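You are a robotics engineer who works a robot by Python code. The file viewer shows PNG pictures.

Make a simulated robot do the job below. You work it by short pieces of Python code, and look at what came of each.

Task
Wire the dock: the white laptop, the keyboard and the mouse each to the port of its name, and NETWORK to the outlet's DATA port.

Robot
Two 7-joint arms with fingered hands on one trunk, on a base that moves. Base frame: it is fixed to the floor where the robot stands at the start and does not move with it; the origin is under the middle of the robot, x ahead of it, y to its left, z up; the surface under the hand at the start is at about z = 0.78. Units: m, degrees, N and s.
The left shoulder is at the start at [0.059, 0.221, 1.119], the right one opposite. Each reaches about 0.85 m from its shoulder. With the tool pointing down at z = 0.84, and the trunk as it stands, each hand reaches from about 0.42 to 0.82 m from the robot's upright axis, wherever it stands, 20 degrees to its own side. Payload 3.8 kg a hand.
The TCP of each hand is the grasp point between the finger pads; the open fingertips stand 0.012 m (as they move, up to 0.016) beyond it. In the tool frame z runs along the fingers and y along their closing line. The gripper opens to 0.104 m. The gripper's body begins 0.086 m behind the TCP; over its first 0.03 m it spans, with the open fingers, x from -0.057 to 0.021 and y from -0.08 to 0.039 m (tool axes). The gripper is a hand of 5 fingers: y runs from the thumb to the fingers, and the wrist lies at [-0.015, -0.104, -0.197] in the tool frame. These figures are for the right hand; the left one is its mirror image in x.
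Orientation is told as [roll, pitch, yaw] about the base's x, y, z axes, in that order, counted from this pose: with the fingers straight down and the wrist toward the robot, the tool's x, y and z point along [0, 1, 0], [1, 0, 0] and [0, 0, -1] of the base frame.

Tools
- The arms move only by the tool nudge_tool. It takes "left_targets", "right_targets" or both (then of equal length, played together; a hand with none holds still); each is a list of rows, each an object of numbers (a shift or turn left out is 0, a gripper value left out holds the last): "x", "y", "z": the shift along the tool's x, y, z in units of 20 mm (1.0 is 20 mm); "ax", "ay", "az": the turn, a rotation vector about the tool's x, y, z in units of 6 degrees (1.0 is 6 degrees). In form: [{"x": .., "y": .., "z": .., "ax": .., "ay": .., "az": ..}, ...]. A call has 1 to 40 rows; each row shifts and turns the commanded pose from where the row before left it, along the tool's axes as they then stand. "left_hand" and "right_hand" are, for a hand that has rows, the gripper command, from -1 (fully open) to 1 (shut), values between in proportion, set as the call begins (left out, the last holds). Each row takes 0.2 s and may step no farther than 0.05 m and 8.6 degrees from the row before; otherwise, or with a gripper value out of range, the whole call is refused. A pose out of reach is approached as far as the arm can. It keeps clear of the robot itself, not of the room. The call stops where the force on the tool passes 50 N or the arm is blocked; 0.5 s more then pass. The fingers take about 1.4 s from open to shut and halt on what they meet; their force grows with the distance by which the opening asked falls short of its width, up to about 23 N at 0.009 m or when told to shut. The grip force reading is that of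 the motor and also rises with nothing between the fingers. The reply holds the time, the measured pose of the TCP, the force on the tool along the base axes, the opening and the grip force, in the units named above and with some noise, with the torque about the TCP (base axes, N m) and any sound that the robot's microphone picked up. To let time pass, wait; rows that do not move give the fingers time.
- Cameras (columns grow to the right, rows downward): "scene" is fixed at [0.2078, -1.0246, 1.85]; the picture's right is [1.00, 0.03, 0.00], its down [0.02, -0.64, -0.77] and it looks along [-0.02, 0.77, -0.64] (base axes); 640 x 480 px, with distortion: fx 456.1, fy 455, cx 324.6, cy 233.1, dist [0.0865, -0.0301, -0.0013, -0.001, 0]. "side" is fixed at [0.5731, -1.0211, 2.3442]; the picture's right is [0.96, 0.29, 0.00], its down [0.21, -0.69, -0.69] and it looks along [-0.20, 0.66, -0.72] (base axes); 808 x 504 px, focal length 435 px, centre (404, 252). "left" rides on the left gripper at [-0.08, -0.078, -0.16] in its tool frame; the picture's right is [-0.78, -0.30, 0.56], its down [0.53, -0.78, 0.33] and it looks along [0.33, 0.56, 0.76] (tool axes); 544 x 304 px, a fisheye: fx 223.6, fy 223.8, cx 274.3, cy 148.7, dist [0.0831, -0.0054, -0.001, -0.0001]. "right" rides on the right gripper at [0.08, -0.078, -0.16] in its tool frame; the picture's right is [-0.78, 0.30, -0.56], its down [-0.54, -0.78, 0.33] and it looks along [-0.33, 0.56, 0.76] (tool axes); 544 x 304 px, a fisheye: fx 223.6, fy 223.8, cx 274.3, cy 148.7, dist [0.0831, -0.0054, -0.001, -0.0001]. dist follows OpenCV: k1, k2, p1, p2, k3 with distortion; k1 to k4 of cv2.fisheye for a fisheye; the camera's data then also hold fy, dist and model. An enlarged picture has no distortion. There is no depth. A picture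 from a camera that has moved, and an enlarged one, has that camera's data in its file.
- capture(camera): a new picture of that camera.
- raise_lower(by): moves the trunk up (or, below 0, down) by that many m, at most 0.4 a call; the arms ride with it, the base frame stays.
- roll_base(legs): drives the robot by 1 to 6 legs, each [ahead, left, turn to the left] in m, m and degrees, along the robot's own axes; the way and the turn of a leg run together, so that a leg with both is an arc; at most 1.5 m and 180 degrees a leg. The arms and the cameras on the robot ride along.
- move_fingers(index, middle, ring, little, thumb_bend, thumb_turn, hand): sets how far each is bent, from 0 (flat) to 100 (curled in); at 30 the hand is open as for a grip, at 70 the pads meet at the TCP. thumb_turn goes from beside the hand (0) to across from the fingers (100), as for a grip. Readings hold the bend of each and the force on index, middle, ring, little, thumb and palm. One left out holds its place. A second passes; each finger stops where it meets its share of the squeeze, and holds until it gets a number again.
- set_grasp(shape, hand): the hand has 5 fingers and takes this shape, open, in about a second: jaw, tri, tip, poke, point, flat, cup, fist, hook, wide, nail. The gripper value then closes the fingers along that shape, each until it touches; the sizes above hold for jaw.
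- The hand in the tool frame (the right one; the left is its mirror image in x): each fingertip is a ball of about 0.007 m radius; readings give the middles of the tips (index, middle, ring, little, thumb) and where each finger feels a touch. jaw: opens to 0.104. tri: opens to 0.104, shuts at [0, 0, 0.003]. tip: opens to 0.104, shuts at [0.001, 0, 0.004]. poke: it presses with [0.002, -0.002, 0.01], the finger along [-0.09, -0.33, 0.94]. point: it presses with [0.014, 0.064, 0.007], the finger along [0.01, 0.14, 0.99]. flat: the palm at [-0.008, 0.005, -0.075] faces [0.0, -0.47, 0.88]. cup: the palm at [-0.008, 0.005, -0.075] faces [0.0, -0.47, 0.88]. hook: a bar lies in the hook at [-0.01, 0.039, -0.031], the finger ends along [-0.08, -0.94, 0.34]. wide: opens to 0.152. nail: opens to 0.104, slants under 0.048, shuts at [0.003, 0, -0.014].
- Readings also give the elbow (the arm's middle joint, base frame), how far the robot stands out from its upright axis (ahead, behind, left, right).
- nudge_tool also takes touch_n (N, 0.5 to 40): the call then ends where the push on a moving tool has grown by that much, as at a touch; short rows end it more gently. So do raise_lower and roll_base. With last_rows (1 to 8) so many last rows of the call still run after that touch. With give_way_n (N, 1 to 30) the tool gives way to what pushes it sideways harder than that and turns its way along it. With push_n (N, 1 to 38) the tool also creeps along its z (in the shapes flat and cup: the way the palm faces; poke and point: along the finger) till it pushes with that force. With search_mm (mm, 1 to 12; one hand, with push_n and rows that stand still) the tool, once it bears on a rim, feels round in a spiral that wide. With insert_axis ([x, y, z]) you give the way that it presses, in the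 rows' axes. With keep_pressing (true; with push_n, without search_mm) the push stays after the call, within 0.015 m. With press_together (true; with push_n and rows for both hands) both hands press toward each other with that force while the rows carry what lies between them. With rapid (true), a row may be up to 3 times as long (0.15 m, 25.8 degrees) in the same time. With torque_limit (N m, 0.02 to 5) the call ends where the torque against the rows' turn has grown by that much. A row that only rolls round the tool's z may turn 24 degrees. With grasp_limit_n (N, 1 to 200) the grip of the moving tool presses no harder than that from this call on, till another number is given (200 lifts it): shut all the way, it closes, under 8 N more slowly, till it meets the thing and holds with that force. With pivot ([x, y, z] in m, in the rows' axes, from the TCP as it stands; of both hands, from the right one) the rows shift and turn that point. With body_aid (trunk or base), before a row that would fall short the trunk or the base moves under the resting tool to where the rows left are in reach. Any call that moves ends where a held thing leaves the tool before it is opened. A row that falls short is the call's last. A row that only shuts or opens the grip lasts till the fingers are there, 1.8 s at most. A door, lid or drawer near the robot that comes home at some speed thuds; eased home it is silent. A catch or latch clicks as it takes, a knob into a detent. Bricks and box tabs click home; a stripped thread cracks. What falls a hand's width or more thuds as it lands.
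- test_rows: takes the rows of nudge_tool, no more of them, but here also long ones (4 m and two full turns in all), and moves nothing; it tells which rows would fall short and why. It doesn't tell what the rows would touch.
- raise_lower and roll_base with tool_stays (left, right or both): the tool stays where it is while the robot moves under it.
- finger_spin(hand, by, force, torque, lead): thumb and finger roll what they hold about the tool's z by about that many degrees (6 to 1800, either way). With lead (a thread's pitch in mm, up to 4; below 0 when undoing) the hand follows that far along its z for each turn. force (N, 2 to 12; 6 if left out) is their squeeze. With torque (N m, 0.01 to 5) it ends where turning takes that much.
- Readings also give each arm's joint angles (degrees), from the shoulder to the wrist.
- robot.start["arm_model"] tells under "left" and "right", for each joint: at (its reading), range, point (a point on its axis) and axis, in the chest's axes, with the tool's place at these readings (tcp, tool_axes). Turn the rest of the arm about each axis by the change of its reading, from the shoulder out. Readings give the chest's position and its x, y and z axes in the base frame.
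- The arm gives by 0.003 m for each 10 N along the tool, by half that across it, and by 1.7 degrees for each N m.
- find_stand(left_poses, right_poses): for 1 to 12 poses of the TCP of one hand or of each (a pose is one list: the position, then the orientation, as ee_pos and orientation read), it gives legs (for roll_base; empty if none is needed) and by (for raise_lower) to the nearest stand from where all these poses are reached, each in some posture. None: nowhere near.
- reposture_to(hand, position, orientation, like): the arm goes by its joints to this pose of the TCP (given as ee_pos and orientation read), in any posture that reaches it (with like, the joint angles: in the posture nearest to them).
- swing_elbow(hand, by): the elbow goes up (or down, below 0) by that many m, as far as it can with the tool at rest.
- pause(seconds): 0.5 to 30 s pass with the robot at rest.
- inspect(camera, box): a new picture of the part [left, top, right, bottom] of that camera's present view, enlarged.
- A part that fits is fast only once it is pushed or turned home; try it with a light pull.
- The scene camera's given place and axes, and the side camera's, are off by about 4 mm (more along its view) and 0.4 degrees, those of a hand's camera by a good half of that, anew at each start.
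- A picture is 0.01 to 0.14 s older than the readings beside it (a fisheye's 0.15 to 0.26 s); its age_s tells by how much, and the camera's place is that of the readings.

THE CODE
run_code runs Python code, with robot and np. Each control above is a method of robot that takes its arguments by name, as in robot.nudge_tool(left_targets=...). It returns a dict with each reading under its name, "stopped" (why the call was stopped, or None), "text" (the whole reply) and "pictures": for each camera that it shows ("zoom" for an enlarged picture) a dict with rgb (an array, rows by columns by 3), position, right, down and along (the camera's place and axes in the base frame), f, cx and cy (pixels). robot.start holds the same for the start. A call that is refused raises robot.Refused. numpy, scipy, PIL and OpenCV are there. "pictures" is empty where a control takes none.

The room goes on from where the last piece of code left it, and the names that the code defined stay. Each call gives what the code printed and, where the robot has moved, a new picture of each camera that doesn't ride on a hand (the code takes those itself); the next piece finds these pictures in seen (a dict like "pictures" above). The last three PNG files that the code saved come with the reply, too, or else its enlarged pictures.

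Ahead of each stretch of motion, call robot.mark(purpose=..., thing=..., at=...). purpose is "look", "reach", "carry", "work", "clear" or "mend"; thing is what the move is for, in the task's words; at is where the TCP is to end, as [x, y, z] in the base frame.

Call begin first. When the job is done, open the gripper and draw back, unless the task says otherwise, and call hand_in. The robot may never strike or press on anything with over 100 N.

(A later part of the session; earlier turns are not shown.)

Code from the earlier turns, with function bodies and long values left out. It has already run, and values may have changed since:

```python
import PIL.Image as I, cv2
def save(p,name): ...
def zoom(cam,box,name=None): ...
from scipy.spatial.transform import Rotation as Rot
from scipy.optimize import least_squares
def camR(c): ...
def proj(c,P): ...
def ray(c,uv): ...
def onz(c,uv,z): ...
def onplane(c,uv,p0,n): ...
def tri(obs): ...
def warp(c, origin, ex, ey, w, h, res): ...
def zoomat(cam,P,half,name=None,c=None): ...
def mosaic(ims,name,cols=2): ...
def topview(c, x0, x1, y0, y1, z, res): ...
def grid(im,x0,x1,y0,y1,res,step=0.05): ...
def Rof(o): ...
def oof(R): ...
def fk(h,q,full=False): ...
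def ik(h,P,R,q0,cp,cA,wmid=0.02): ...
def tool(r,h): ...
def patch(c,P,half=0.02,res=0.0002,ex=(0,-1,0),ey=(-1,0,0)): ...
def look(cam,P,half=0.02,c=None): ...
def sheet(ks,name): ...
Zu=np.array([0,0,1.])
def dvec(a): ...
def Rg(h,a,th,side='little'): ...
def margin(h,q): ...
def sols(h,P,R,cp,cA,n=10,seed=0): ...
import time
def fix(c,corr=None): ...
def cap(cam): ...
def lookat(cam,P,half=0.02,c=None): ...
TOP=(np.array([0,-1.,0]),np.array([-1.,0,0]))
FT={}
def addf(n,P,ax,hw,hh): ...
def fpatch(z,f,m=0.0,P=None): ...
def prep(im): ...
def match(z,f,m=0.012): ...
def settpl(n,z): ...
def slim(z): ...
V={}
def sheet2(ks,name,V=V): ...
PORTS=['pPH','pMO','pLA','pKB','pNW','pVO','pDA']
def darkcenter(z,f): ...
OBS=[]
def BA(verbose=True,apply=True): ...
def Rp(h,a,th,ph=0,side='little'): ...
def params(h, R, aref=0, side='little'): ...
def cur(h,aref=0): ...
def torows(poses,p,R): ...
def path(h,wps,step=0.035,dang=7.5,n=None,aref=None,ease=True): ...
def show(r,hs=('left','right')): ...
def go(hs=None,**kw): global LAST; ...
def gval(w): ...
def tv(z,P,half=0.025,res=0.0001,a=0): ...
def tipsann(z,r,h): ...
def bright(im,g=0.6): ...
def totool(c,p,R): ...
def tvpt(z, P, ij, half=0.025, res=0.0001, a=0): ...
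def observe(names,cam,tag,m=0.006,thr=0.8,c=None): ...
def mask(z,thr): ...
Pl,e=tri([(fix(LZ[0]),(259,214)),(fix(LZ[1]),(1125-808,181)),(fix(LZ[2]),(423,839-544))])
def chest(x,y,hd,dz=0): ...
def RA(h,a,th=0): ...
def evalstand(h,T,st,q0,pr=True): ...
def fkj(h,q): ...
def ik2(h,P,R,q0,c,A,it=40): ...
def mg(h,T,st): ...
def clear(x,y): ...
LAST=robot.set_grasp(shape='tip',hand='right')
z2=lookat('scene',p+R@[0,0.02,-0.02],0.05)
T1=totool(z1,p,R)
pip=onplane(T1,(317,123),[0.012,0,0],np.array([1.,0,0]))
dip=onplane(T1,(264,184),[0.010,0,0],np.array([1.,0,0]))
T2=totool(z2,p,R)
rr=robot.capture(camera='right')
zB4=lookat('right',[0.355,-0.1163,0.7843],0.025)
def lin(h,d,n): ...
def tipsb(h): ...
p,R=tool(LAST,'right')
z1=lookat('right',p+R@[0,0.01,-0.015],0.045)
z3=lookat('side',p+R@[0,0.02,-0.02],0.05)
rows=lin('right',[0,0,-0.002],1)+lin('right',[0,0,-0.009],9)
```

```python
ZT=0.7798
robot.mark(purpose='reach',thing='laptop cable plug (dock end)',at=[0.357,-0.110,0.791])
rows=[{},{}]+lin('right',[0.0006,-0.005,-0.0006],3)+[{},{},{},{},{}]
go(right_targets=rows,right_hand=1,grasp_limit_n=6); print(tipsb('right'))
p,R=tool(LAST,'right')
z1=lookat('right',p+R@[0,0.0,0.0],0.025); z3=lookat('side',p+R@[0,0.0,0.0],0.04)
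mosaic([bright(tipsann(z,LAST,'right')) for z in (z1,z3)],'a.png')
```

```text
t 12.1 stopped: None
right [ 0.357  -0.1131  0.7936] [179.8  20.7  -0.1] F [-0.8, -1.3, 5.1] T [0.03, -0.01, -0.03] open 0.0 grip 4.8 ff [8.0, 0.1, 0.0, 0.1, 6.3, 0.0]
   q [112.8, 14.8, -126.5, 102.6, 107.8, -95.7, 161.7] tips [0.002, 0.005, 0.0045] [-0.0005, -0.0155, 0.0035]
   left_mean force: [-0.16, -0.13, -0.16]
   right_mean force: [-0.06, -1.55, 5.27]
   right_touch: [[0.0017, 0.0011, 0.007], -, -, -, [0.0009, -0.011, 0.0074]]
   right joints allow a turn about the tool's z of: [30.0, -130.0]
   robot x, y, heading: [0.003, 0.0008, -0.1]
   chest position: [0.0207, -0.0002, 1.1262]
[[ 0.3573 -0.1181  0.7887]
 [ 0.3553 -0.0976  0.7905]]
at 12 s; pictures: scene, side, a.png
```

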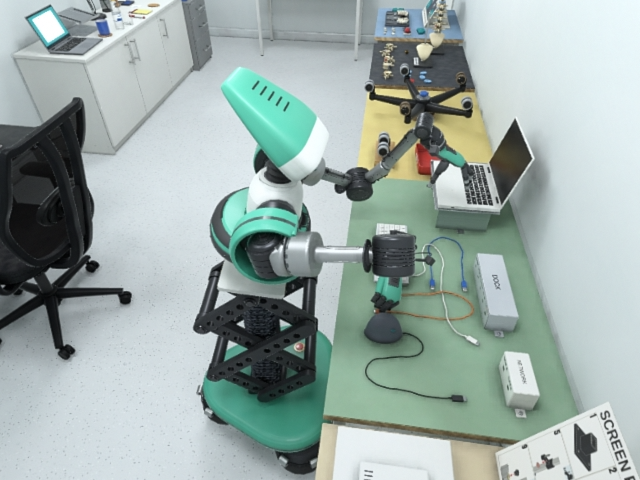

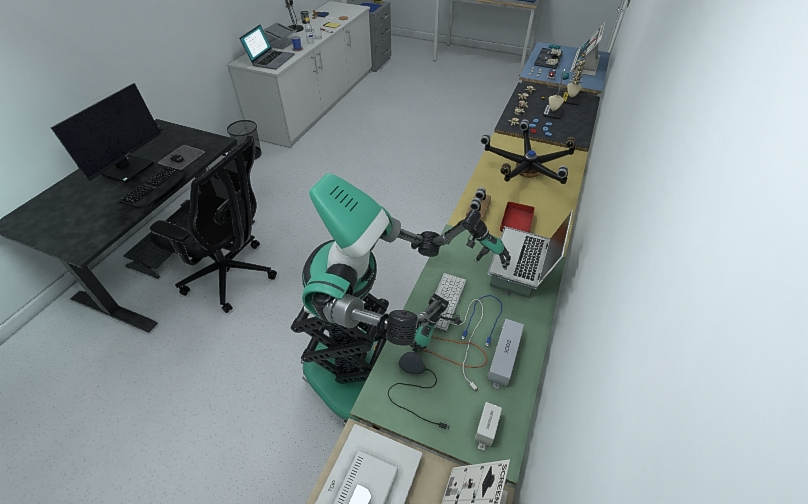

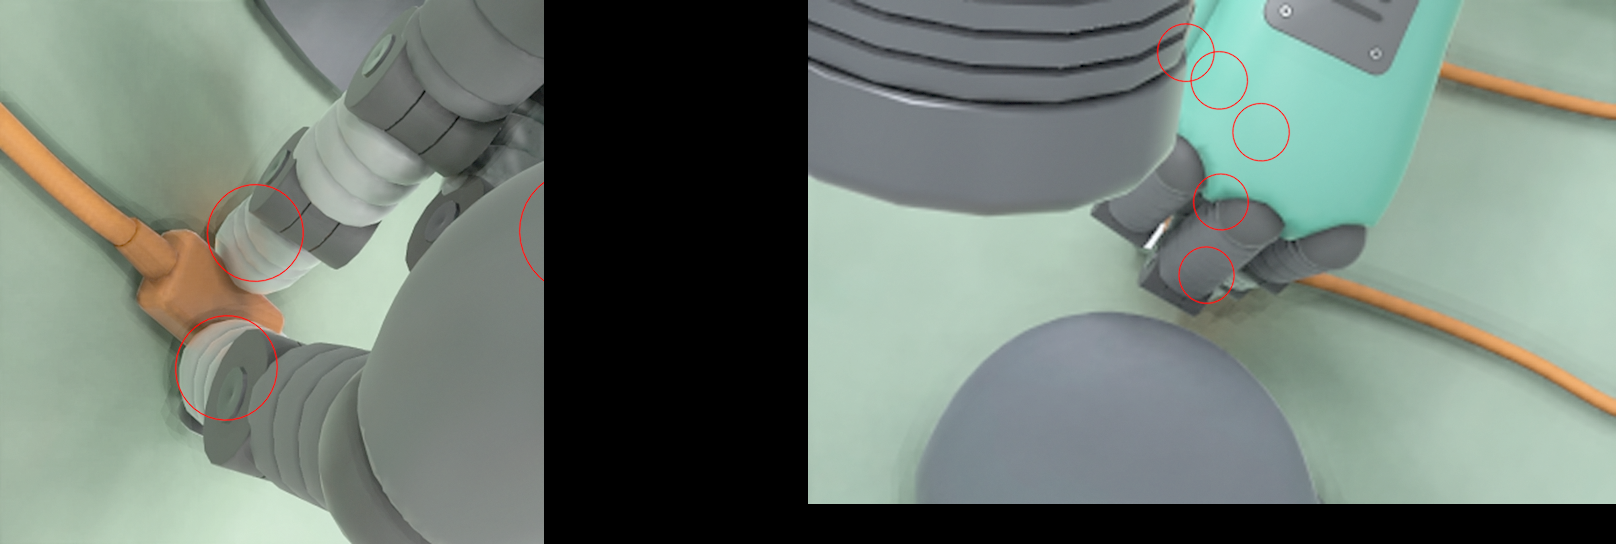

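```python
g=0.0145
TRA=[('A',[0.373,-0.038,0.774],RA('right',180)),('B',[0.375,-0.088,0.774],RA('right',180)),('lap',[0.624,0.26,0.886],RA('right',84.5)),
('dL',[0.648,-0.033,0.808],RA('right',-5.8)),('wh',[0.61,-0.207,0.774],RA('right',-42)),('dK',[0.643,-0.082,0.808],RA('right',-5.8)),('bk',[0.53,-0.385,0.774],RA('right',0)),('dM',[0.652,0.017,0.808],RA('right',-5.8)),('dN',[0.636,-0.132,0.808],RA('right',-5.8)),('DA',[0.632,-0.371,0.808],RA('right',-5.8))]
def edge(y): return 0.231+0.0974*y
t0=time.time(); res=[]
for hd in (0,10,20,30,40):
  for y in (0.05,0.15,0.25,0.35):
    for dz in (-0.05,0.05,0.12):
        x=edge(y)-0.225; st=(round(x,3),y,hd,dz); o=mg('right',TRA,st); res.append((np.sort(o[:-1])[:2].mean(),st,np.round(o)))
res.sort(key=lambda t:-t[0]); print([t[0] for t in TRA])
for t in res[:16]: print(t[1],t[2])
print(time.time()-t0)
```

```text
['A', 'B', 'lap', 'dL', 'wh', 'dK', 'bk', 'dM', 'dN', 'DA']
(0.04, 0.35, 20, 0.05) [ 27.  27.  26.  16.   3.  22.  11.  11.  27. -15.]
(0.03, 0.25, 20, 0.12) [21. 18. 36. 12.  5. 17. 28.  7. 22. -8.]
(0.021, 0.15, 20, 0.12) [26. 26. 35.  5.  7.  7. 45.  4. 11. 20.]
(0.04, 0.35, 20, -0.05) [15. 17. 24.  6.  9. 11. 24.  3. 17. -2.]
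(0.03, 0.25, 10, 0.12) [33. 24. 38. 12. -2. 15. 22. 10. 19. -5.]
(0.03, 0.25, 20, 0.05) [24. 30. 32.  5.  9. 11. 39.  1. 16. 11.]
(0.04, 0.35, 10, 0.05) [ 29.  26.  35.  12.  -1.  17.   6.   7.  22. -20.]
(0.04, 0.35, 10, -0.05) [ 31.  31.  33.   4.   6.   8.  21.   1.  12. -12.]
(0.03, 0.25, 0, 0.05) [32. 39. 39.  8. -3. 10. 26.  7. 13. -8.]
(0.03, 0.25, 10, 0.05) [27. 31. 35.  3.  7.  7. 35.  0. 12. -2.]
(0.03, 0.25, 20, -0.05) [15. 18. 28.  1.  2.  3. 39.  0.  6. 22.]
(0.04, 0.35, 0, -0.05) [ 35.  32.  37.   3.  -3.   7.  12.  -1.  11. -18.]
(0.021, 0.15, 10, 0.05) [20. 24. 35. -1. -3.  0. 35.  0.  3. 21.]
(0.011, 0.05, 20, 0.12) [24. 26. 24.  6.  2.  4. 35. -8.  5. 27.]
(0.021, 0.15, 10, 0.12) [31. 34. 35. 10. -9. 10. 40.  1. 12.  7.]
(0.021, 0.15, 20, -0.05) [ 5. 10. 29. -1. -5.  0. 39. -5.  1. 20.]
12.078819274902344
at 12 s; pictures: none, as the robot has not moved
```

```python
def mkT(th):
    out=[]
    for k,P,R in TRA:
        a=np.degrees(np.arctan2(R[1,0],R[0,0])); out.append((k,P,RA('right',a,th)))
    return out
print([t[0] for t in TRA])
for th in (0,10):
  T_=mkT(th)
  for hd in (25,35,45):
    for y in (0.15,0.25,0.35):
      for dz in (0.03,0.12):
        x=edge(y)-0.23; st=(round(x,3),y,hd,dz); print(th,st,np.round(mg('right',T_,st)))
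```

```text
['A', 'B', 'lap', 'dL', 'wh', 'dK', 'bk', 'dM', 'dN', 'DA']
0 (0.016, 0.15, 25, 0.03) [ 12.  17.  29.   0. -51.   3.  42.  -7.   7.  34.]
0 (0.016, 0.15, 25, 0.12) [ 25.  22.  33.   5. -55.   9.  41.   3.  14.  22.]
0 (0.025, 0.25, 25, 0.03) [ 22.  21.  30.   7. -72.  12.  41.   3.  18.  15.]
0 (0.025, 0.25, 25, 0.12) [ 20.  15.  35.  14. -75.  20.  27.   9.  26.  -6.]
0 (0.035, 0.35, 25, 0.03) [ 18.  19.  22.  18. -96.  24.  13.  12.  31. -12.]
0 (0.035, 0.35, 25, 0.12) [  11.    7.   28.   26. -102.   32.  -24.   20.   34.  -29.]
0 (0.016, 0.15, 35, 0.03) [ 11.  15.  25.   4. -51.   8.  33.   1.  15.  39.]
0 (0.016, 0.15, 35, 0.12) [ 24.  29.  31.  10. -52.  16.  33.   4.  22.  27.]
0 (0.025, 0.25, 35, 0.03) [ 11.   9.  24.  15. -71.  27.  37.   9.  36.  18.]
0 (0.025, 0.25, 35, 0.12) [ 35.  40.  30.  22. -74.  29.  27.  16.  35.  -1.]
0 (0.035, 0.35, 35, 0.03) [  7.   8.  15.  36. -96.  41.   9.  27.  41.  -9.]
0 (0.035, 0.35, 35, 0.12) [  43.   46.   21.   35. -101.   39.   -5.   29.   38.  -37.]
0 (0.016, 0.15, 45, 0.03) [ 11.  18.  24.  15. -52.  21.  29.   6.  25.  35.]
0 (0.016, 0.15, 45, 0.12) [ 25.  31.  31.  19. -53.  22.  26.  12.  22.  27.]
0 (0.025, 0.25, 45, 0.03) [ 24.  29.  16.  25. -75.  30.  37.  21.  34.  15.]
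0 (0.025, 0.25, 45, 0.12) [ 37.  45.  23.  23. -77.  26.  22.  22.  29.  -6.]
0 (0.035, 0.35, 45, 0.03) [  35.   36.    9.   34. -102.   32.  -59.   30.   32.  -62.]
0 (0.035, 0.35, 45, 0.12) [  49.   40.   16.   30. -109.   35.  -65.   26.   39.  -30.]
10 (0.016, 0.15, 25, 0.03) [ 19.  23.  36.  -6. -31.   2.  33. -21.   9.  45.]
10 (0.016, 0.15, 25, 0.12) [ 28.  20.  41.   6. -31.   9.  23.   5.  15.  33.]
10 (0.025, 0.25, 25, 0.03) [ 28.  28.  28.   9. -52.  16.  39.   2.  24.  28.]
10 (0.025, 0.25, 25, 0.12) [ 17.  15.  35.  15. -49.  21.  34.   9.  28.  13.]
10 (0.035, 0.35, 25, 0.03) [ 25.  26.  20.  24. -74.  34.  22.  16.  38. -10.]
10 (0.035, 0.35, 25, 0.12) [ 15.  10.  27.  28. -74.  35.   0.  21.  38. -20.]
10 (0.016, 0.15, 35, 0.03) [ 16.  21.  33.   4. -31.  11.  29.  -2.  18.  40.]
10 (0.016, 0.15, 35, 0.12) [ 19.  16.  39.   8. -29.  14.  13.   3.  21.  35.]
10 (0.025, 0.25, 35, 0.03) [ 17.  15.  20.  19. -48.  21.  34.  12.  24.  29.]
10 (0.025, 0.25, 35, 0.12) [ 11.   8.  27.  21. -48.  21.  22.  14.  19.  15.]
10 (0.035, 0.35, 35, 0.03) [ 13.  14.  14.  24. -71.  29.  17.  20.  34. -14.]
10 (0.035, 0.35, 35, 0.12) [  7.   8.  20.  20. -73.  23. -52.  21.  26. -23.]
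10 (0.016, 0.15, 45, 0.03) [ 12.   9.  24.   8. -29.  10.  22.   7.  13.  31.]
10 (0.016, 0.15, 45, 0.12) [ 30.  36.  30.  14. -27.   8.  10.   8.   7.  31.]
10 (0.025, 0.25, 45, 0.03) [  6.   5.  13.  14. -50.  18.  27.  10.  23.  27.]
10 (0.025, 0.25, 45, 0.12) [ 42.  45.  20.   8. -48.  10. -18.   8.  13.  11.]
10 (0.035, 0.35, 45, 0.03) [  4.   4.   9.  23. -76.  27. -22.  18.  28.  -5.]
10 (0.035, 0.35, 45, 0.12) [ 49.  35.  16.  13. -79.  17. -71.  10.  21. -92.]
at 12 s; pictures: none, as the robot has not moved
```

```python
q0a=np.array([60,45,-45,90,50,-70,60.]); q0b=np.array([60,45,-45,90,-120,80,-20.])
def mg2(h,T,st,q0,pr=False):
    c,A=chest(*st); o=[]
    for k,P,R in T:
        q,e,el=ik2(h,P,R,q0,c,A); o.append(min(margin(h,q),q[3]-35) if e<0.002 else -e*300)
        if pr: print('   ',k,np.round(q),np.round(el,2),round(o[-1]))
    return np.array(o)
T2_=TRA+[('b1',[0.605,0.006,0.774],RA('right',-96)),('b2',[0.533,0.012,0.774],RA('right',-96))]
print([t[0] for t in T2_])
for hd in (20,35,45):
    for y in (0.15,0.25,0.32):
      for dz in (0.0,0.1,0.2):
        x=edge(y)-0.23; st=(round(x,3),y,hd,dz); print(st,np.round(mg2('right',T2_,st,q0b)))
mg2('right',T2_,(0.025,0.25,40,0.1),q0b,True);mg2('right',T2_,(0.025,0.25,40,0.1),q0a,True)
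```

```text
['A', 'B', 'lap', 'dL', 'wh', 'dK', 'bk', 'dM', 'dN', 'DA', 'b1', 'b2']
(0.016, 0.15, 20, 0.0) [11. 15. 37. 16. 13. 16. 42. 15. 15. 29. 13. 20.]
(0.016, 0.15, 20, 0.1) [ 24.  28.  33.  23.  16.  24.  37.  22.  26.  22. -11.  26.]
(0.016, 0.15, 20, 0.2) [ 42.  46.  26.   8.  -5.  15.  27.  -4.  19. -10. -17.   3.]
(0.025, 0.25, 20, 0.0) [20. 26. 36. 16. 15. 16. 43. 16. 18. 16. 11. 15.]
(0.025, 0.25, 20, 0.1) [32. 39. 27. 26.  8. 28. 30. 24. 30. -4. -1. 25.]
(0.025, 0.25, 20, 0.2) [ 50.  52.  19.  18. -10.  20.   2.  15.  20. -14. -14.   9.]
(0.032, 0.32, 20, 0.0) [ 24.  25.  28.  17.  16.  19.  27.  16.  22. -20.   9.  12.]
(0.032, 0.32, 20, 0.1) [ 41.  42.  22.  29.  -9.  32.   9.  26.  35. -15.  -5.  23.]
(0.032, 0.32, 20, 0.2) [ 50.  40.  13.  20. -18.  18. -15.  19.  15. -32. -16.   6.]
(0.016, 0.15, 35, 0.0) [ 7. 13. 31.  9. 14.  9. 27. 10. 14. 39. 15. 20.]
(0.016, 0.15, 35, 0.1) [21. 26. 28. 22. 26. 23. 43. 21. 26. 30. 21. 30.]
(0.016, 0.15, 35, 0.2) [39. 44. 21. 30.  4. 33. 31. 24. 35.  6. -1. 25.]
(0.025, 0.25, 35, 0.0) [14. 16. 23. 14. 30. 28. 32. 10. 37. 21. 12. 26.]
(0.025, 0.25, 35, 0.1) [32. 37. 21. 26. 21. 31. 30. 23. 37.  5. 21. 30.]
(0.025, 0.25, 35, 0.2) [ 49.  51.  12.  34.  -1.  34.   3.  33.  32. -17.  -1.  25.]
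(0.032, 0.32, 35, 0.0) [16. 21. 16. 36. 25. 37. 25. 17. 36. -9. 11. 32.]
(0.032, 0.32, 35, 0.1) [ 37.  41.  19.  33.   7.  40.   7.  28.  44. -16.  16.  32.]
(0.032, 0.32, 35, 0.2) [ 49.  37.   7.  33. -14.  30. -22.  34.  26. -42.  -5.  21.]
(0.016, 0.15, 45, 0.0) [ 6.  4. 26. 13. 37. 34. 25.  7. 33. 31. 18. 36.]
(0.016, 0.15, 45, 0.1) [ 2.  0. 25. 23. 36. 29. 42. 21. 40. 30. 27. 37.]
(0.016, 0.15, 45, 0.2) [-42. -36.  17.  36.  11.  40.  29.  34.  41.   7.   2.  32.]
(0.025, 0.25, 45, 0.0) [ 0.  0. 15. 34. 38. 31. 35. 34. 29. 19. 28. 36.]
(0.025, 0.25, 45, 0.1) [-1. -1. 20. 40. 24. 45. 26. 29. 43.  1. 27. 43.]
(0.025, 0.25, 45, 0.2) [-38. -34.   9.  40. -13.  38.  -6.  40.  36. -14.  -3.  30.]
(0.032, 0.32, 45, 0.0) [-1. -1.  9. 30. 26. 28. 12. 33. 27. -1. 29. 32.]
(0.032, 0.32, 45, 0.1) [ -2.  -2.  15.  44.   8.  42.  -5.  44.  42. -37.  21.  45.]
(0.032, 0.32, 45, 0.2) [-35. -28.   5.  37. -15.  33. -36.  40.  28. -33. -24.  24.]
    A [  38.  114. -114.  111. -156.  -35. -172.] [ 0.35 -0.13  1.3 ] 0
    B [  39.  113. -119.  103. -157.  -43. -172.] [ 0.35 -0.13  1.29] -1
    lap [  70.   79.  -82.  120. -144.   76.  -82.] [ 0.45 -0.05  1.18] 20
    dL [  38.   87.  -62.   89. -116.   85.  -34.] [ 0.42 -0.09  1.19] 30
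    wh [ 25.  87. -64.  58. -89.  76. -35.] [ 0.42 -0.09  1.18] 23
    dK [  16.   93.  -47.   88. -112.   77.  -36.] [ 0.42 -0.09  1.22] 38
    bk [ -1.  97. -85.  64. -75.  18. -68.] [ 0.4  -0.11  1.23] 29
    dM [  57.   82.  -78.   89. -117.   91.  -31.] [ 0.44 -0.07  1.18] 24
    dN [  10.   99.  -50.   86. -107.   67.  -39.] [ 0.41 -0.09  1.24] 48
    DA [ 12.  89. -72.  39. -75.  44. -85.] [ 0.41 -0.1   1.18] 4
    b1 [ 49.  76. -73.  60. -67.  90.  21.] [ 0.44 -0.05  1.15] 25
    b2 [ 22.  88. -55.  83. -64.  79.  28.] [ 0.42 -0.09  1.19] 36
    A [  2. 111. -89. 111.  47.  42.  -9.] [ 0.4  -0.09  1.3 ] 33
    B [ -2. 109. -92. 103.  46.  51.  -8.] [ 0.41 -0.09  1.29] 38
    lap [ 46.  77. -56. 120.  33. -79.  94.] [ 0.44 -0.06  1.16] 24
    dL [ 25.  87. -49.  89.  63. -86. 146.] [ 0.42 -0.09  1.19] 26
    wh [ 22.  87. -61.  58.  90. -76. 145.] [ 0.42 -0.09  1.18] 23
    dK [ 23.  93. -53.  88.  67. -77. 143.] [ 0.41 -0.1   1.22] 29
    bk [  2.  97. -88.  64. 104. -18. 112.] [ 0.4  -0.11  1.23] 29
    dM [ 36.  80. -54.  89.  60. -93. 148.] [ 0.43 -0.07  1.16] 22
    dN [ 25.  98. -62.  86.  71. -69. 140.] [ 0.41 -0.1   1.23] 32
    DA [ 11.  89. -71.  39. 105. -44.  95.] [ 0.41 -0.1   1.18] 4
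    b1 [  33.   74.  -51.   60.  105.  -94. -158.] [ 0.43 -0.06  1.13] 14
    b2 [   6.   88.  -38.   83.  115.  -80. -152.] [ 0.42 -0.09  1.19] 20
at 12 s; pictures: none, as the robot has not moved
```

```python
robot.mark(purpose='work',thing='laptop cable plug: slide it clear of the mouse',at=[0.357,-0.097,0.794])
rows=lin('right',[0,0.002,0.0015],1)+lin('right',[0,0.0145,0.0],4)
go(right_targets=rows); print(tipsb('right'))
robot.mark(purpose='clear',thing='laptop cable plug',at=[0.36,-0.2,0.93])
go(right_targets=[{},{}]+lin('right',[0,0.002,0.002],1)+lin('right',[0,0.002,0.012],2),right_hand=gval(0.034))
p,R=tool(LAST,'right')
z1=lookat('right',[0.355,-0.093,0.786],0.035); mosaic([z1,tv(z1,[0.355,-0.093,0.7863])],'a.png')
```

```text
t 13.6 stopped: None
right [ 0.3585 -0.0972  0.7962] [179.8  20.7   0. ] F [0.7, -2.1, 7.6] T [-0.06, 0.01, 0.01] open 0.0 grip 5.2 ff [0.0, 0.0, 0.0, 0.0, 0.0, 0.1]
   q [112.1, 12.4, -125.2, 100.3, 108.9, -96.6, 162.3] tips [0.0024, 0.0015, 0.0048] [-0.0008, -0.0085, 0.0033]
   right joints allow a turn about the tool's z of: [30.0, -130.0]
   robot x, y, heading: [0.003, 0.0008, -0.1]
   chest position: [0.0208, -0.0002, 1.1262]
[[ 0.359  -0.0987  0.7909]
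 [ 0.3566 -0.0887  0.7934]]
t 16.5 stopped: None
right [ 0.359  -0.0921  0.8078] [179.8  20.7  -0.1] F [0.5, 0.7, 0.1] T [-0.02, 0.01, 0.03] open 0.0342 grip 0.1 ff [0.1, 0.1, 0.0, 0.1, 0.0, 0.0]
   q [113.0, 12.5, -123.9, 100.8, 109.9, -97.8, 162.5] tips [-0.0001, 0.0247, 0.0044] [0.0009, -0.025, 0.0026]
   right joints allow a turn about the tool's z of: [30.0, -330.0]
   robot x, y, heading: [0.003, 0.0008, -0.1]
   chest position: [0.0211, 0.0, 1.1261]
at 16 s; pictures: scene, side, a.png
```

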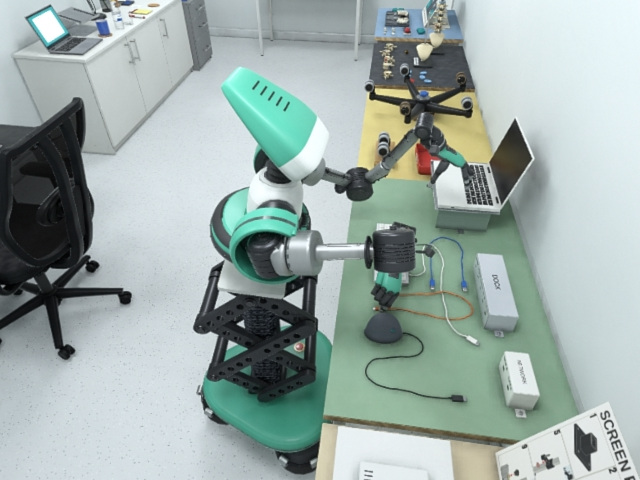

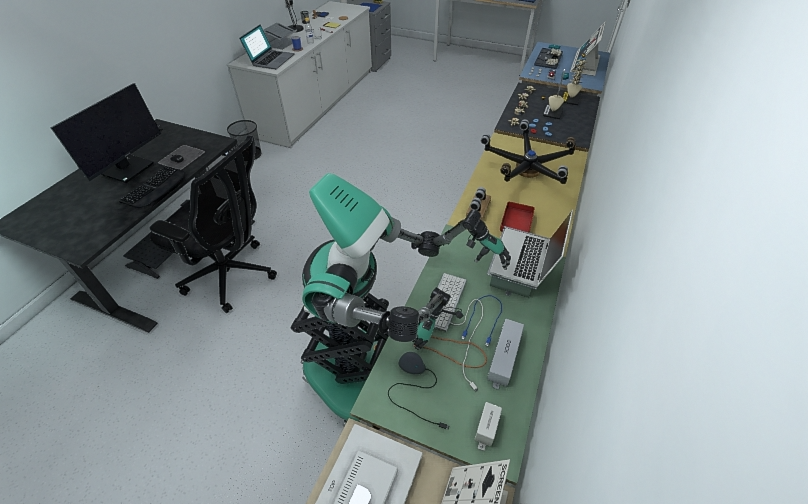

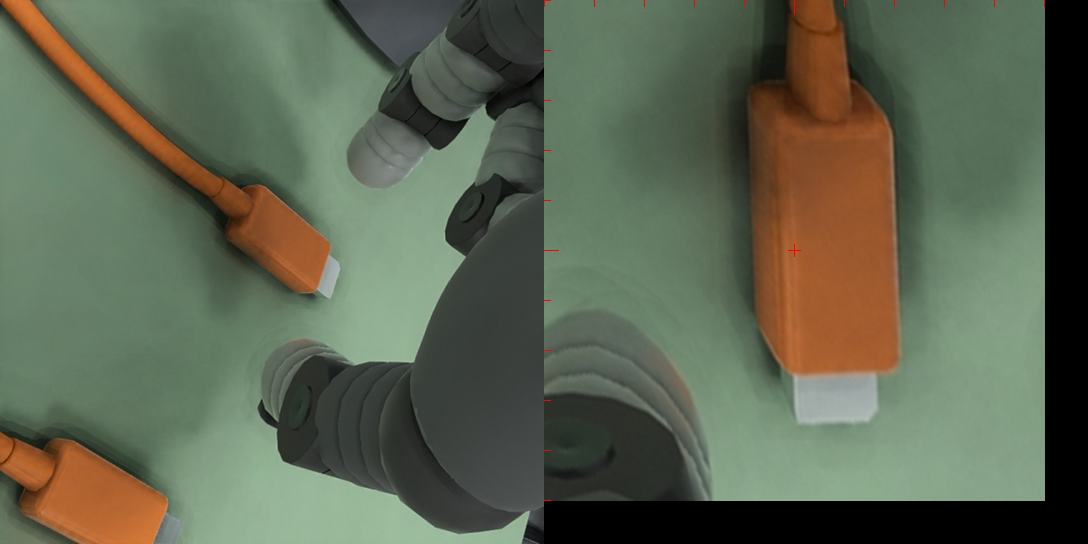

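```python
def Rp(h,a,th,ph=0,side='index'):
    return Rot.from_rotvec(dvec(a)*np.radians(ph)).as_matrix()@Rg(h,a,th,side)
def params(h,R,aref=0,side='index'):
    def f(x): return Rot.from_matrix(Rp(h,*x,side)@R.T).as_rotvec()
    y=R[:,1]*(1 if (h=='right')==(side=='little') else -1); a=np.degrees(np.arctan2(y[1],y[0]))-90; a=(a-aref+180)%360-180+aref
    return least_squares(f,[a,0,0]).x
print(cur('right',0))
rows=path('right',[[0.385,-0.095,0.865,15,-15],[0.5,-0.14,0.91,125,0]],aref=0,step=0.04,dang=8.2)
print(len(rows),robot.test_rows(right_targets=rows)['text'])
# dry run of the arm while the base moves under the resting tool
q=np.array([60,45,-45,110,50,-80,0.])
for s in np.linspace(0,1,5):
    c,A=chest(0.003+0.015*s,0.18*s,32*s,0.1); q,e,el=ik2('right',[0.5,-0.14,0.91],Rp('right',125,0),q,c,A); print(np.round(q),round(e,4),np.round(el,2))
```

```text
[  0.359   -0.0921   0.8078  -0.2    -20.7      0.1   ]
17 every row is in reach
right fingertips at the last pose, as now bent (base frame): [[0.519, -0.125, 0.905], [0.501, -0.149, 0.956], [0.508, -0.163, 0.964], [0.513, -0.173, 0.971], [0.478, -0.153, 0.906]]
[ 55.  57. -59. 116.  54. -57.  20.] 0.0 [ 0.2  -0.45  1.1 ]
[ 45.  80. -52. 123.  61. -45.  20.] 0.0 [ 0.19 -0.44  1.17]
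[ 42. 104. -59. 126.  71. -25.  18.] 0.0 [ 0.2  -0.39  1.27]
[ 55. 121. -82. 126.  97. -15. -10.] 0.0 [ 0.19 -0.32  1.31]
[  74.  136. -102.  122.  121.  -22.  -44.] 0.0 [ 0.16 -0.26  1.3 ]
at 16 s; pictures: scene, side
```

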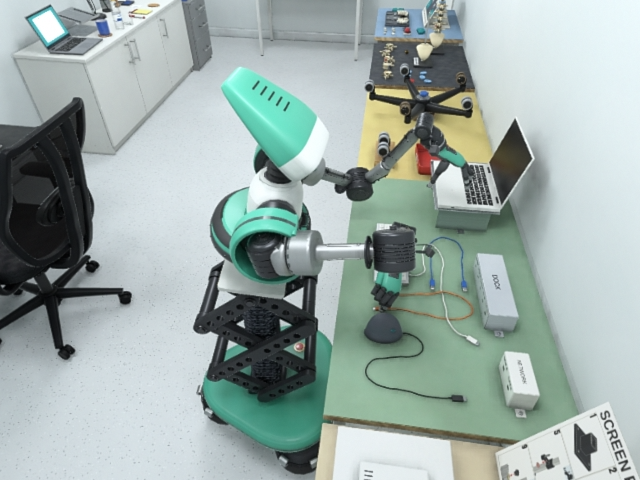

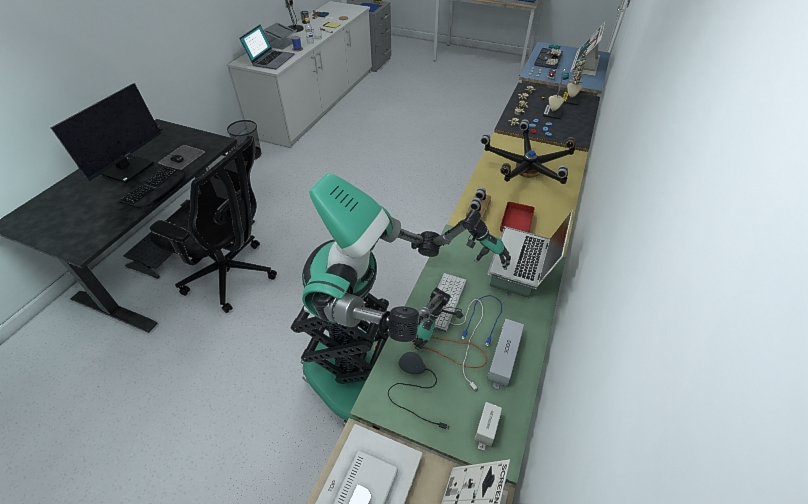

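```python
robot.mark(purpose='reach',thing='laptop cable plug (dock end), new grip',at=[0.54,-0.08,0.92])
rows=path('right',[[0.39,-0.09,0.865,15,-15],[0.54,-0.08,0.92,100,0]],aref=0,step=0.04,dang=8.2)
print(robot.test_rows(right_targets=rows)['text'][:60])
go(right_targets=rows,right_hand=-1,grasp_limit_n=200)
LAST=robot.set_grasp(shape='nail',hand='right'); show(LAST,['right'])
c=cap('right'); save(c,'a.png')
ALLF=PORTS+['l'+n[1:] for n in PORTS]+['DOCK','NET','kb','kb2','kb4','dtabR','otabL','ltab']
observe(ALLF,'right','v2',c=c,m=0.007)
```

```text
every row is in reach
right fingertips at the last pose, as 
t 19.8 stopped: None
right [ 0.5377 -0.0781  0.9196] [100.1   0.1   0. ] F [-0.6, 0.1, -0.2] T [-0.01, 0.01, 0.02] open 0.1022 grip 0.1 ff [0.0, 0.0, 0.0, 0.1, 0.1, 0.2]
   q [129.2, 37.5, -123.6, 112.4, 68.5, -52.0, 74.5] tips [-0.0005, 0.0572, 0.0029] [-0.0004, -0.0599, 0.0025]
   right joints allow a turn about the tool's z of: [140.0, -200.0]
   robot x, y, heading: [0.003, 0.0008, -0.1]
   chest position: [0.0185, -0.0003, 1.127]
t 20.7 stopped: None
right [ 0.5373 -0.0778  0.9195] [100.    0.1  -0. ] F [0.2, -0.2, 0.6] T [-0.01, 0.01, -0.02] open 0.1022 grip 0.0 ff [0.0, 0.0, 0.0, 0.1, 0.1, 0.1]
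   q [129.3, 37.5, -123.6, 112.5, 68.5, -52.1, 74.6] tips [-0.0005, 0.0572, 0.0029] [-0.0004, -0.0599, 0.0025]
   robot x, y, heading: [0.003, 0.0008, -0.1]
   chest position: [0.0187, -0.0002, 1.127]
right [('pPH', 1.0), ('pMO', 0.99), ('pLA', 1.0), ('pKB', 1.0), ('pNW', 0.94), ('pVO', 0), ('pDA', 0.31), ('lPH', 0.97), ('lMO', 0.97), ('lLA', 0.98), ('lKB', 0.61), ('lNW', 0.56), ('lVO', 0.22), ('lDA', 0.1), ('DOCK', 1.0), ('NET', 0.12), ('kb', 0.98), ('kb2', 0.97), ('kb4', 0.95), ('dtabR', 0.45), ('otabL', 0.53), ('ltab', 0.48)]
at 21 s; pictures: scene, side, a.png
```

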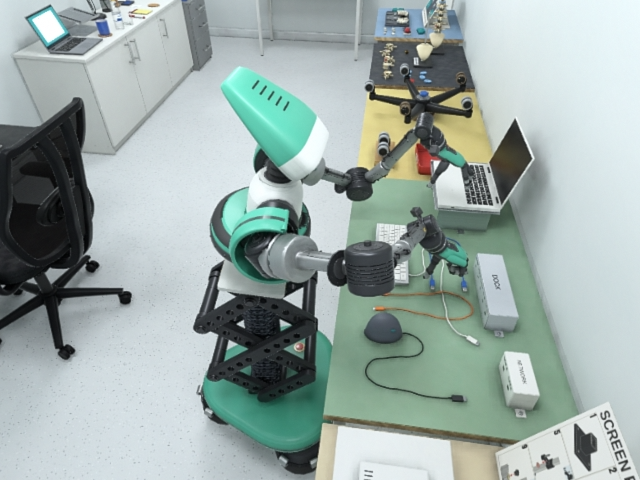

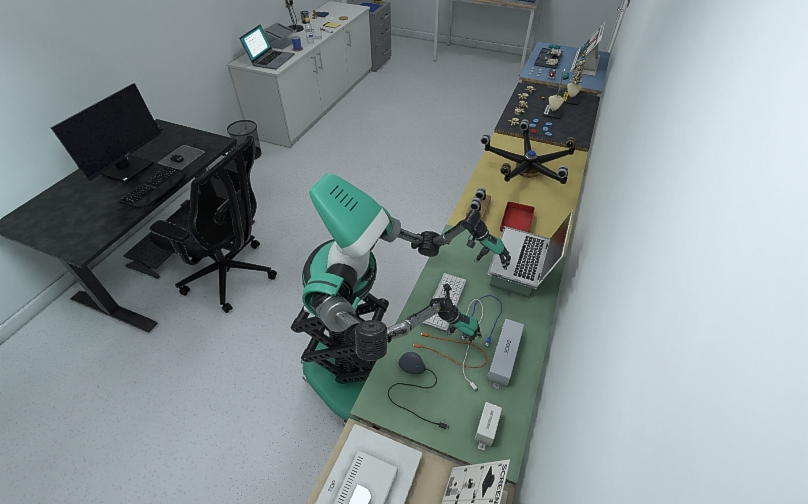

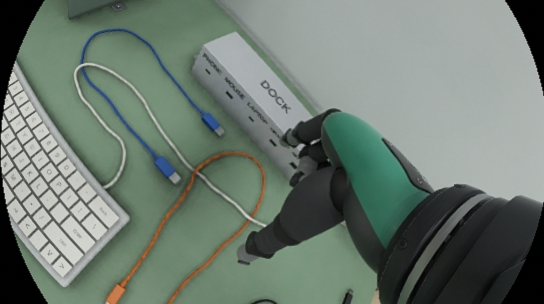

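```python
OBS=[o for o in OBS if not(o[4]=='v2' and o[0]=='pNW')]
LF=(dvec(-5.5),-Zu)
addf('pLP',Pl,LF,0.008,0.0035)
zz=lookat('scene',Pl,0.016); P,sz=darkcenter(zz,FT['pLP']); print(P,sz); FT['pLP']['P']=P; settpl('pLP',zz)
addf('lapk',[0.693,0.305,0.907],TOP,0.014,0.014); zk=lookat('side',FT['lapk']['P'],0.03); settpl('lapk',lookat('scene',FT['lapk']['P'],0.03))
for cam in ('scene','side','left'): observe(['pLP','lapk'],cam,'v0',m=0.005)
observe(['kb','kb4','DOCK','NET'],'side','v2'); observe(['kb','kb4','pPH','pMO','pLA'],'scene','v2')
BA()
print(FT['oA1']['P'],FT['oB1']['P'],FT['lapk']['P'],FT['DOCK']['P'],FT['dtabR']['P'])
mosaic([fpatch(V[n,c_,'v0'],FT[n],0.008) for n in('pLP','lapk') for c_ in('scene','side','left') if (n,c_,'v0') in V],'a.png',3)
```

```text
[0.6261 0.277  0.8961] (np.float64(9.917648465773357), np.float64(3.9962290663876434))
scene [('pLP', 1.0), ('lapk', 1.0)]
side [('pLP', 0.99), ('lapk', 0.94)]
left [('pLP', 1.0), ('lapk', 0.92)]
side [('kb', 0.64), ('kb4', 0.89), ('DOCK', 1.0), ('NET', 0.99)]
scene [('kb', 0.93), ('kb4', 0), ('pPH', 0.97), ('pMO', 0.97), ('pLA', 0.97)]
cost 22.4 n 92
left [-0.05  0.22 -0.21] [ 4.1 -1.6  0.1] sd [0.11 0.12 0.11] [0.8 1.1 1.1]
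right [-0.09  0.03  0.06] [ 1.6  0.  -5.5] sd [0.14 0.07 0.07] [0.7 0.5 0.9]
scene [ 0.2  -0.2   0.06] [ 1.4 -0.1  1.3] sd [0.09 0.09 0.14] [2.5 2.4 1.8]
side [ 0.23 -0.11 -0.1 ] [2.5 0.  4.5] sd [0.09 0.08 0.14] [2.7 3.  2.1]
pDA [ 0.6506 -0.3725  0.8192] [0.9 0.6 1.2]
pKB [ 0.66   -0.085   0.8186] [0.7 0.6 1.1]
pLA [ 0.6651 -0.0355  0.8186] [0.7 0.6 1.1]
pLP [0.6262 0.2738 0.8978] [1.  0.8 1.2]
pMO [0.6701 0.014  0.8186] [0.7 0.6 1.1]
pNW [ 0.655  -0.1345  0.8186] [0.7 0.6 1.1]
pPH [0.6752 0.0635 0.8185] [0.7 0.6 1.1]
pVO [ 0.6563 -0.3169  0.8192] [0.9 0.6 1.2]
bad [] known [1.7 1.7]
[ 0.3548 -0.0333  0.7828] [ 0.3387 -0.1128  0.7838] [0.6941 0.3053 0.9059] [ 0.7045 -0.042   0.8508] [ 0.6914 -0.1809  0.7849]
at 21 s; pictures: a.png
```

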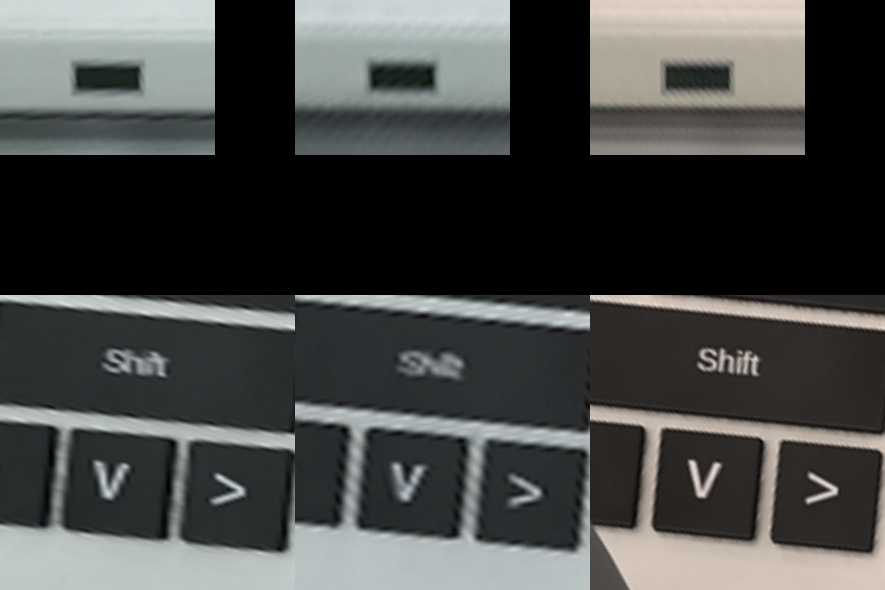

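```python
robot.mark(purpose='reach',thing='stand for the dock',at=[0.537,-0.078,0.92])
LAST=robot.raise_lower(by=0.1,tool_stays='right'); show(LAST); print(LAST['chest axes'],LAST['trunk travel left (down, up)'])
```

```text
t 23.0 stopped: None
left [0.5761 0.2041 1.1356] [-90.   0.   0.] F [0.3, 0.0, -0.2] T [-0.03, -0.01, 0.0] open 0.1038 grip 0.0 ff [0.1, 0.0, 0.1, 0.0, 0.1, 0.0]
   q [57.5, 16.8, -13.9, 97.2, 21.0, -109.0, 16.1] tips [-0.0054, 0.0584, 0.0034] [0.0001, -0.0596, 0.0012]
right [ 0.5385 -0.078   0.9184] [100.2   0.    0.2] F [-0.5, 0.4, 1.3] T [0.04, -0.04, -0.01] open 0.1022 grip 0.1 ff [0.0, 0.0, 0.0, 0.1, 0.0, 0.0]
   q [111.4, 29.9, -130.1, 101.6, 55.8, -42.5, 83.0] tips [-0.0005, 0.0572, 0.0029] [-0.0004, -0.0599, 0.0025]
   robot x, y, heading: [0.003, 0.0008, -0.1]
   chest position: [-0.0112, -0.0005, 1.2298]
[[0.9978, 0.0, -0.0659], [0.0, 1.0, -0.0001], [0.0659, 0.0001, 0.9978]] [-0.3, 0.156]
at 23 s; pictures: scene, side
```

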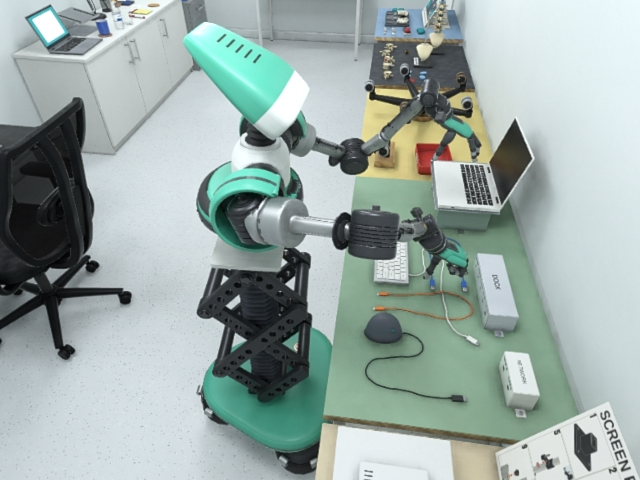

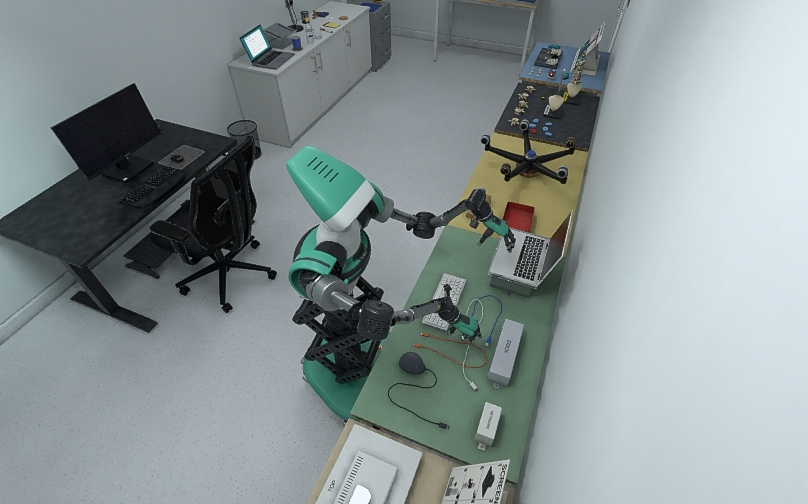

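```python
cp=np.array(LAST['chest position']); cA=np.array(LAST['chest axes']).T
T2_[1]=('B',[0.36,-0.095,0.774],RA('right',182))
T2_=[(k,np.array(P)+[0,0,0.002],R) for k,P,R in T2_]
print([t[0] for t in T2_])
for hd in (25,32,39,46):
    for y in (0.1,0.15,0.2,0.25):
        x=edge(y)-0.222; st=(round(x,3),y,hd,0); o=mg2('right',T2_,st,q0b); o[:2]=mg2('right',T2_[:2],st,np.array([2,110,-90,105,46,48,-8.])); print(st,np.round(o))
z5=zoom('scene',[170,230,370,430]); z5['cam']='scene'; z6=zoom('side',[270,260,420,410]); z6['cam']='side'; mosaic([bright(z5['rgb']),bright(z6['rgb'])],'a.png')
```

```text
['A', 'B', 'lap', 'dL', 'wh', 'dK', 'bk', 'dM', 'dN', 'DA', 'b1', 'b2']
(0.019, 0.1, 25, 0) [15. 25. 36. 20. 13. 24. 38.  9. 25. 25. -7. 22.]
(0.024, 0.15, 25, 0) [25. 29. 33. 24. 13. 25. 41. 21. 27. 19. -1. 27.]
(0.028, 0.2, 25, 0) [ 29.  33.  30.  25.  10.  27.  38.  24.  29.   9. -13.  26.]
(0.033, 0.25, 25, 0) [ 33.  40.  26.  27.   4.  29.  28.  25.  32. -10.  -9.  26.]
(0.019, 0.1, 32, 0) [21. 23. 34. 23. 23. 23. 45. 22. 25. 31. -4. 29.]
(0.024, 0.15, 32, 0) [23. 27. 31. 24. 22. 25. 48. 23. 26. 25.  4. 29.]
(0.028, 0.2, 32, 0) [27. 33. 27. 25. 19. 26. 40. 24. 29. 15.  7. 28.]
(0.033, 0.25, 32, 0) [32. 38. 24. 27. 13. 29. 30. 25. 33. -0.  8. 28.]
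(0.019, 0.1, 39, 0) [19. 22. 32. 22. 25. 23. 44. 22. 24. 35. 11. 32.]
(0.024, 0.15, 39, 0) [22. 26. 29. 23. 28. 24. 44. 22. 27. 28. 16. 31.]
(0.028, 0.2, 39, 0) [26. 33. 25. 25. 25. 27. 41. 23. 32. 18. 18. 31.]
(0.033, 0.25, 39, 0) [32. 38. 21. 28. 19. 32. 30. 24. 40.  3. 17. 32.]
(0.019, 0.1, 46, 0) [18. 22. 30. 22. 30. 23. 41. 21. 27. 37. 21. 35.]
(0.024, 0.15, 46, 0) [22. 27. 26. 23. 33. 27. 43. 22. 35. 30. 24. 36.]
(0.028, 0.2, 46, 0) [27. 34. 22. 27. 28. 35. 40. 23. 44. 19. 25. 38.]
(0.033, 0.25, 46, 0) [33. 41. 20. 35. 22. 44. 28. 27. 46.  3. 23. 41.]
at 23 s; pictures: a.png
```

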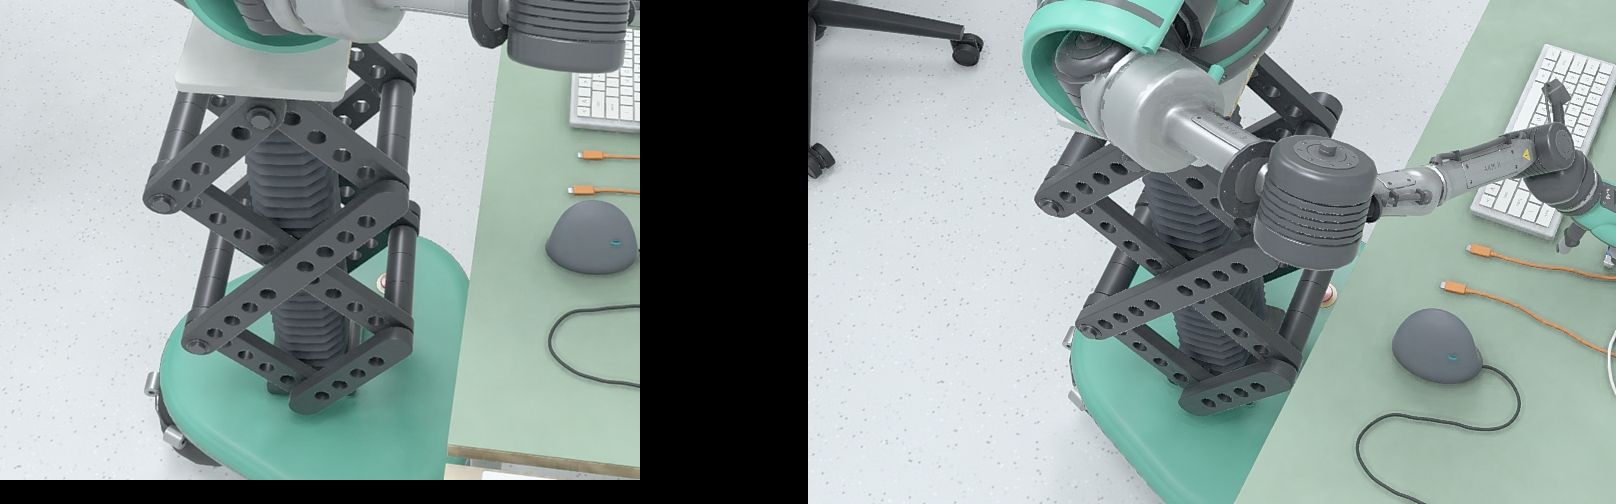

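```python
print(tri([(fix(z5),(403,72)),(fix(z6),(517,108))]), tri([(fix(z5),(160,200)),(fix(z6),(1050-808,203))]))
LAST=robot.roll_base(legs=[[0.022,0.169,0],[0,0,43]],tool_stays='right'); show(LAST); print(LAST['chest axes'])
```

```text
(array([0.1156, 0.1198, 0.7807]), array([2.5, 2.5])) (array([-0.1713, -0.127 ,  0.7842]), array([0.4, 0.4]))
t 33.5 stopped: None
left [0.3006 0.7128 1.1367] [-46.8  -0.1  -0.1] F [-0.3, -0.1, 0.0] T [-0.05, 0.01, -0.02] open 0.1038 grip 0.0 ff [0.0, 0.0, 0.1, 0.1, 0.0, 0.0]
   q [56.8, 16.9, -13.9, 97.3, 20.9, -108.6, 16.2] tips [-0.0054, 0.0584, 0.0034] [0.0001, -0.0596, 0.0012]
right [ 0.5375 -0.0773  0.9191] [100.4   0.2   0.1] F [0.3, 0.3, -0.3] T [0.02, -0.04, -0.01] open 0.1022 grip 0.1 ff [0.0, 0.0, 0.0, 0.0, 0.0, 0.0]
   q [101.0, 146.7, -115.1, 132.7, 52.8, -45.8, 31.0] tips [-0.0005, 0.0572, 0.0029] [-0.0004, -0.0599, 0.0025]
   robot x, y, heading: [0.0224, 0.1705, 43.2]
   chest position: [0.0119, 0.1629, 1.2328]
[[0.7273, 0.6834, -0.0627], [-0.6848, 0.7287, 0.0], [0.0457, 0.0429, 0.998]]
at 33 s; pictures: scene, side
```

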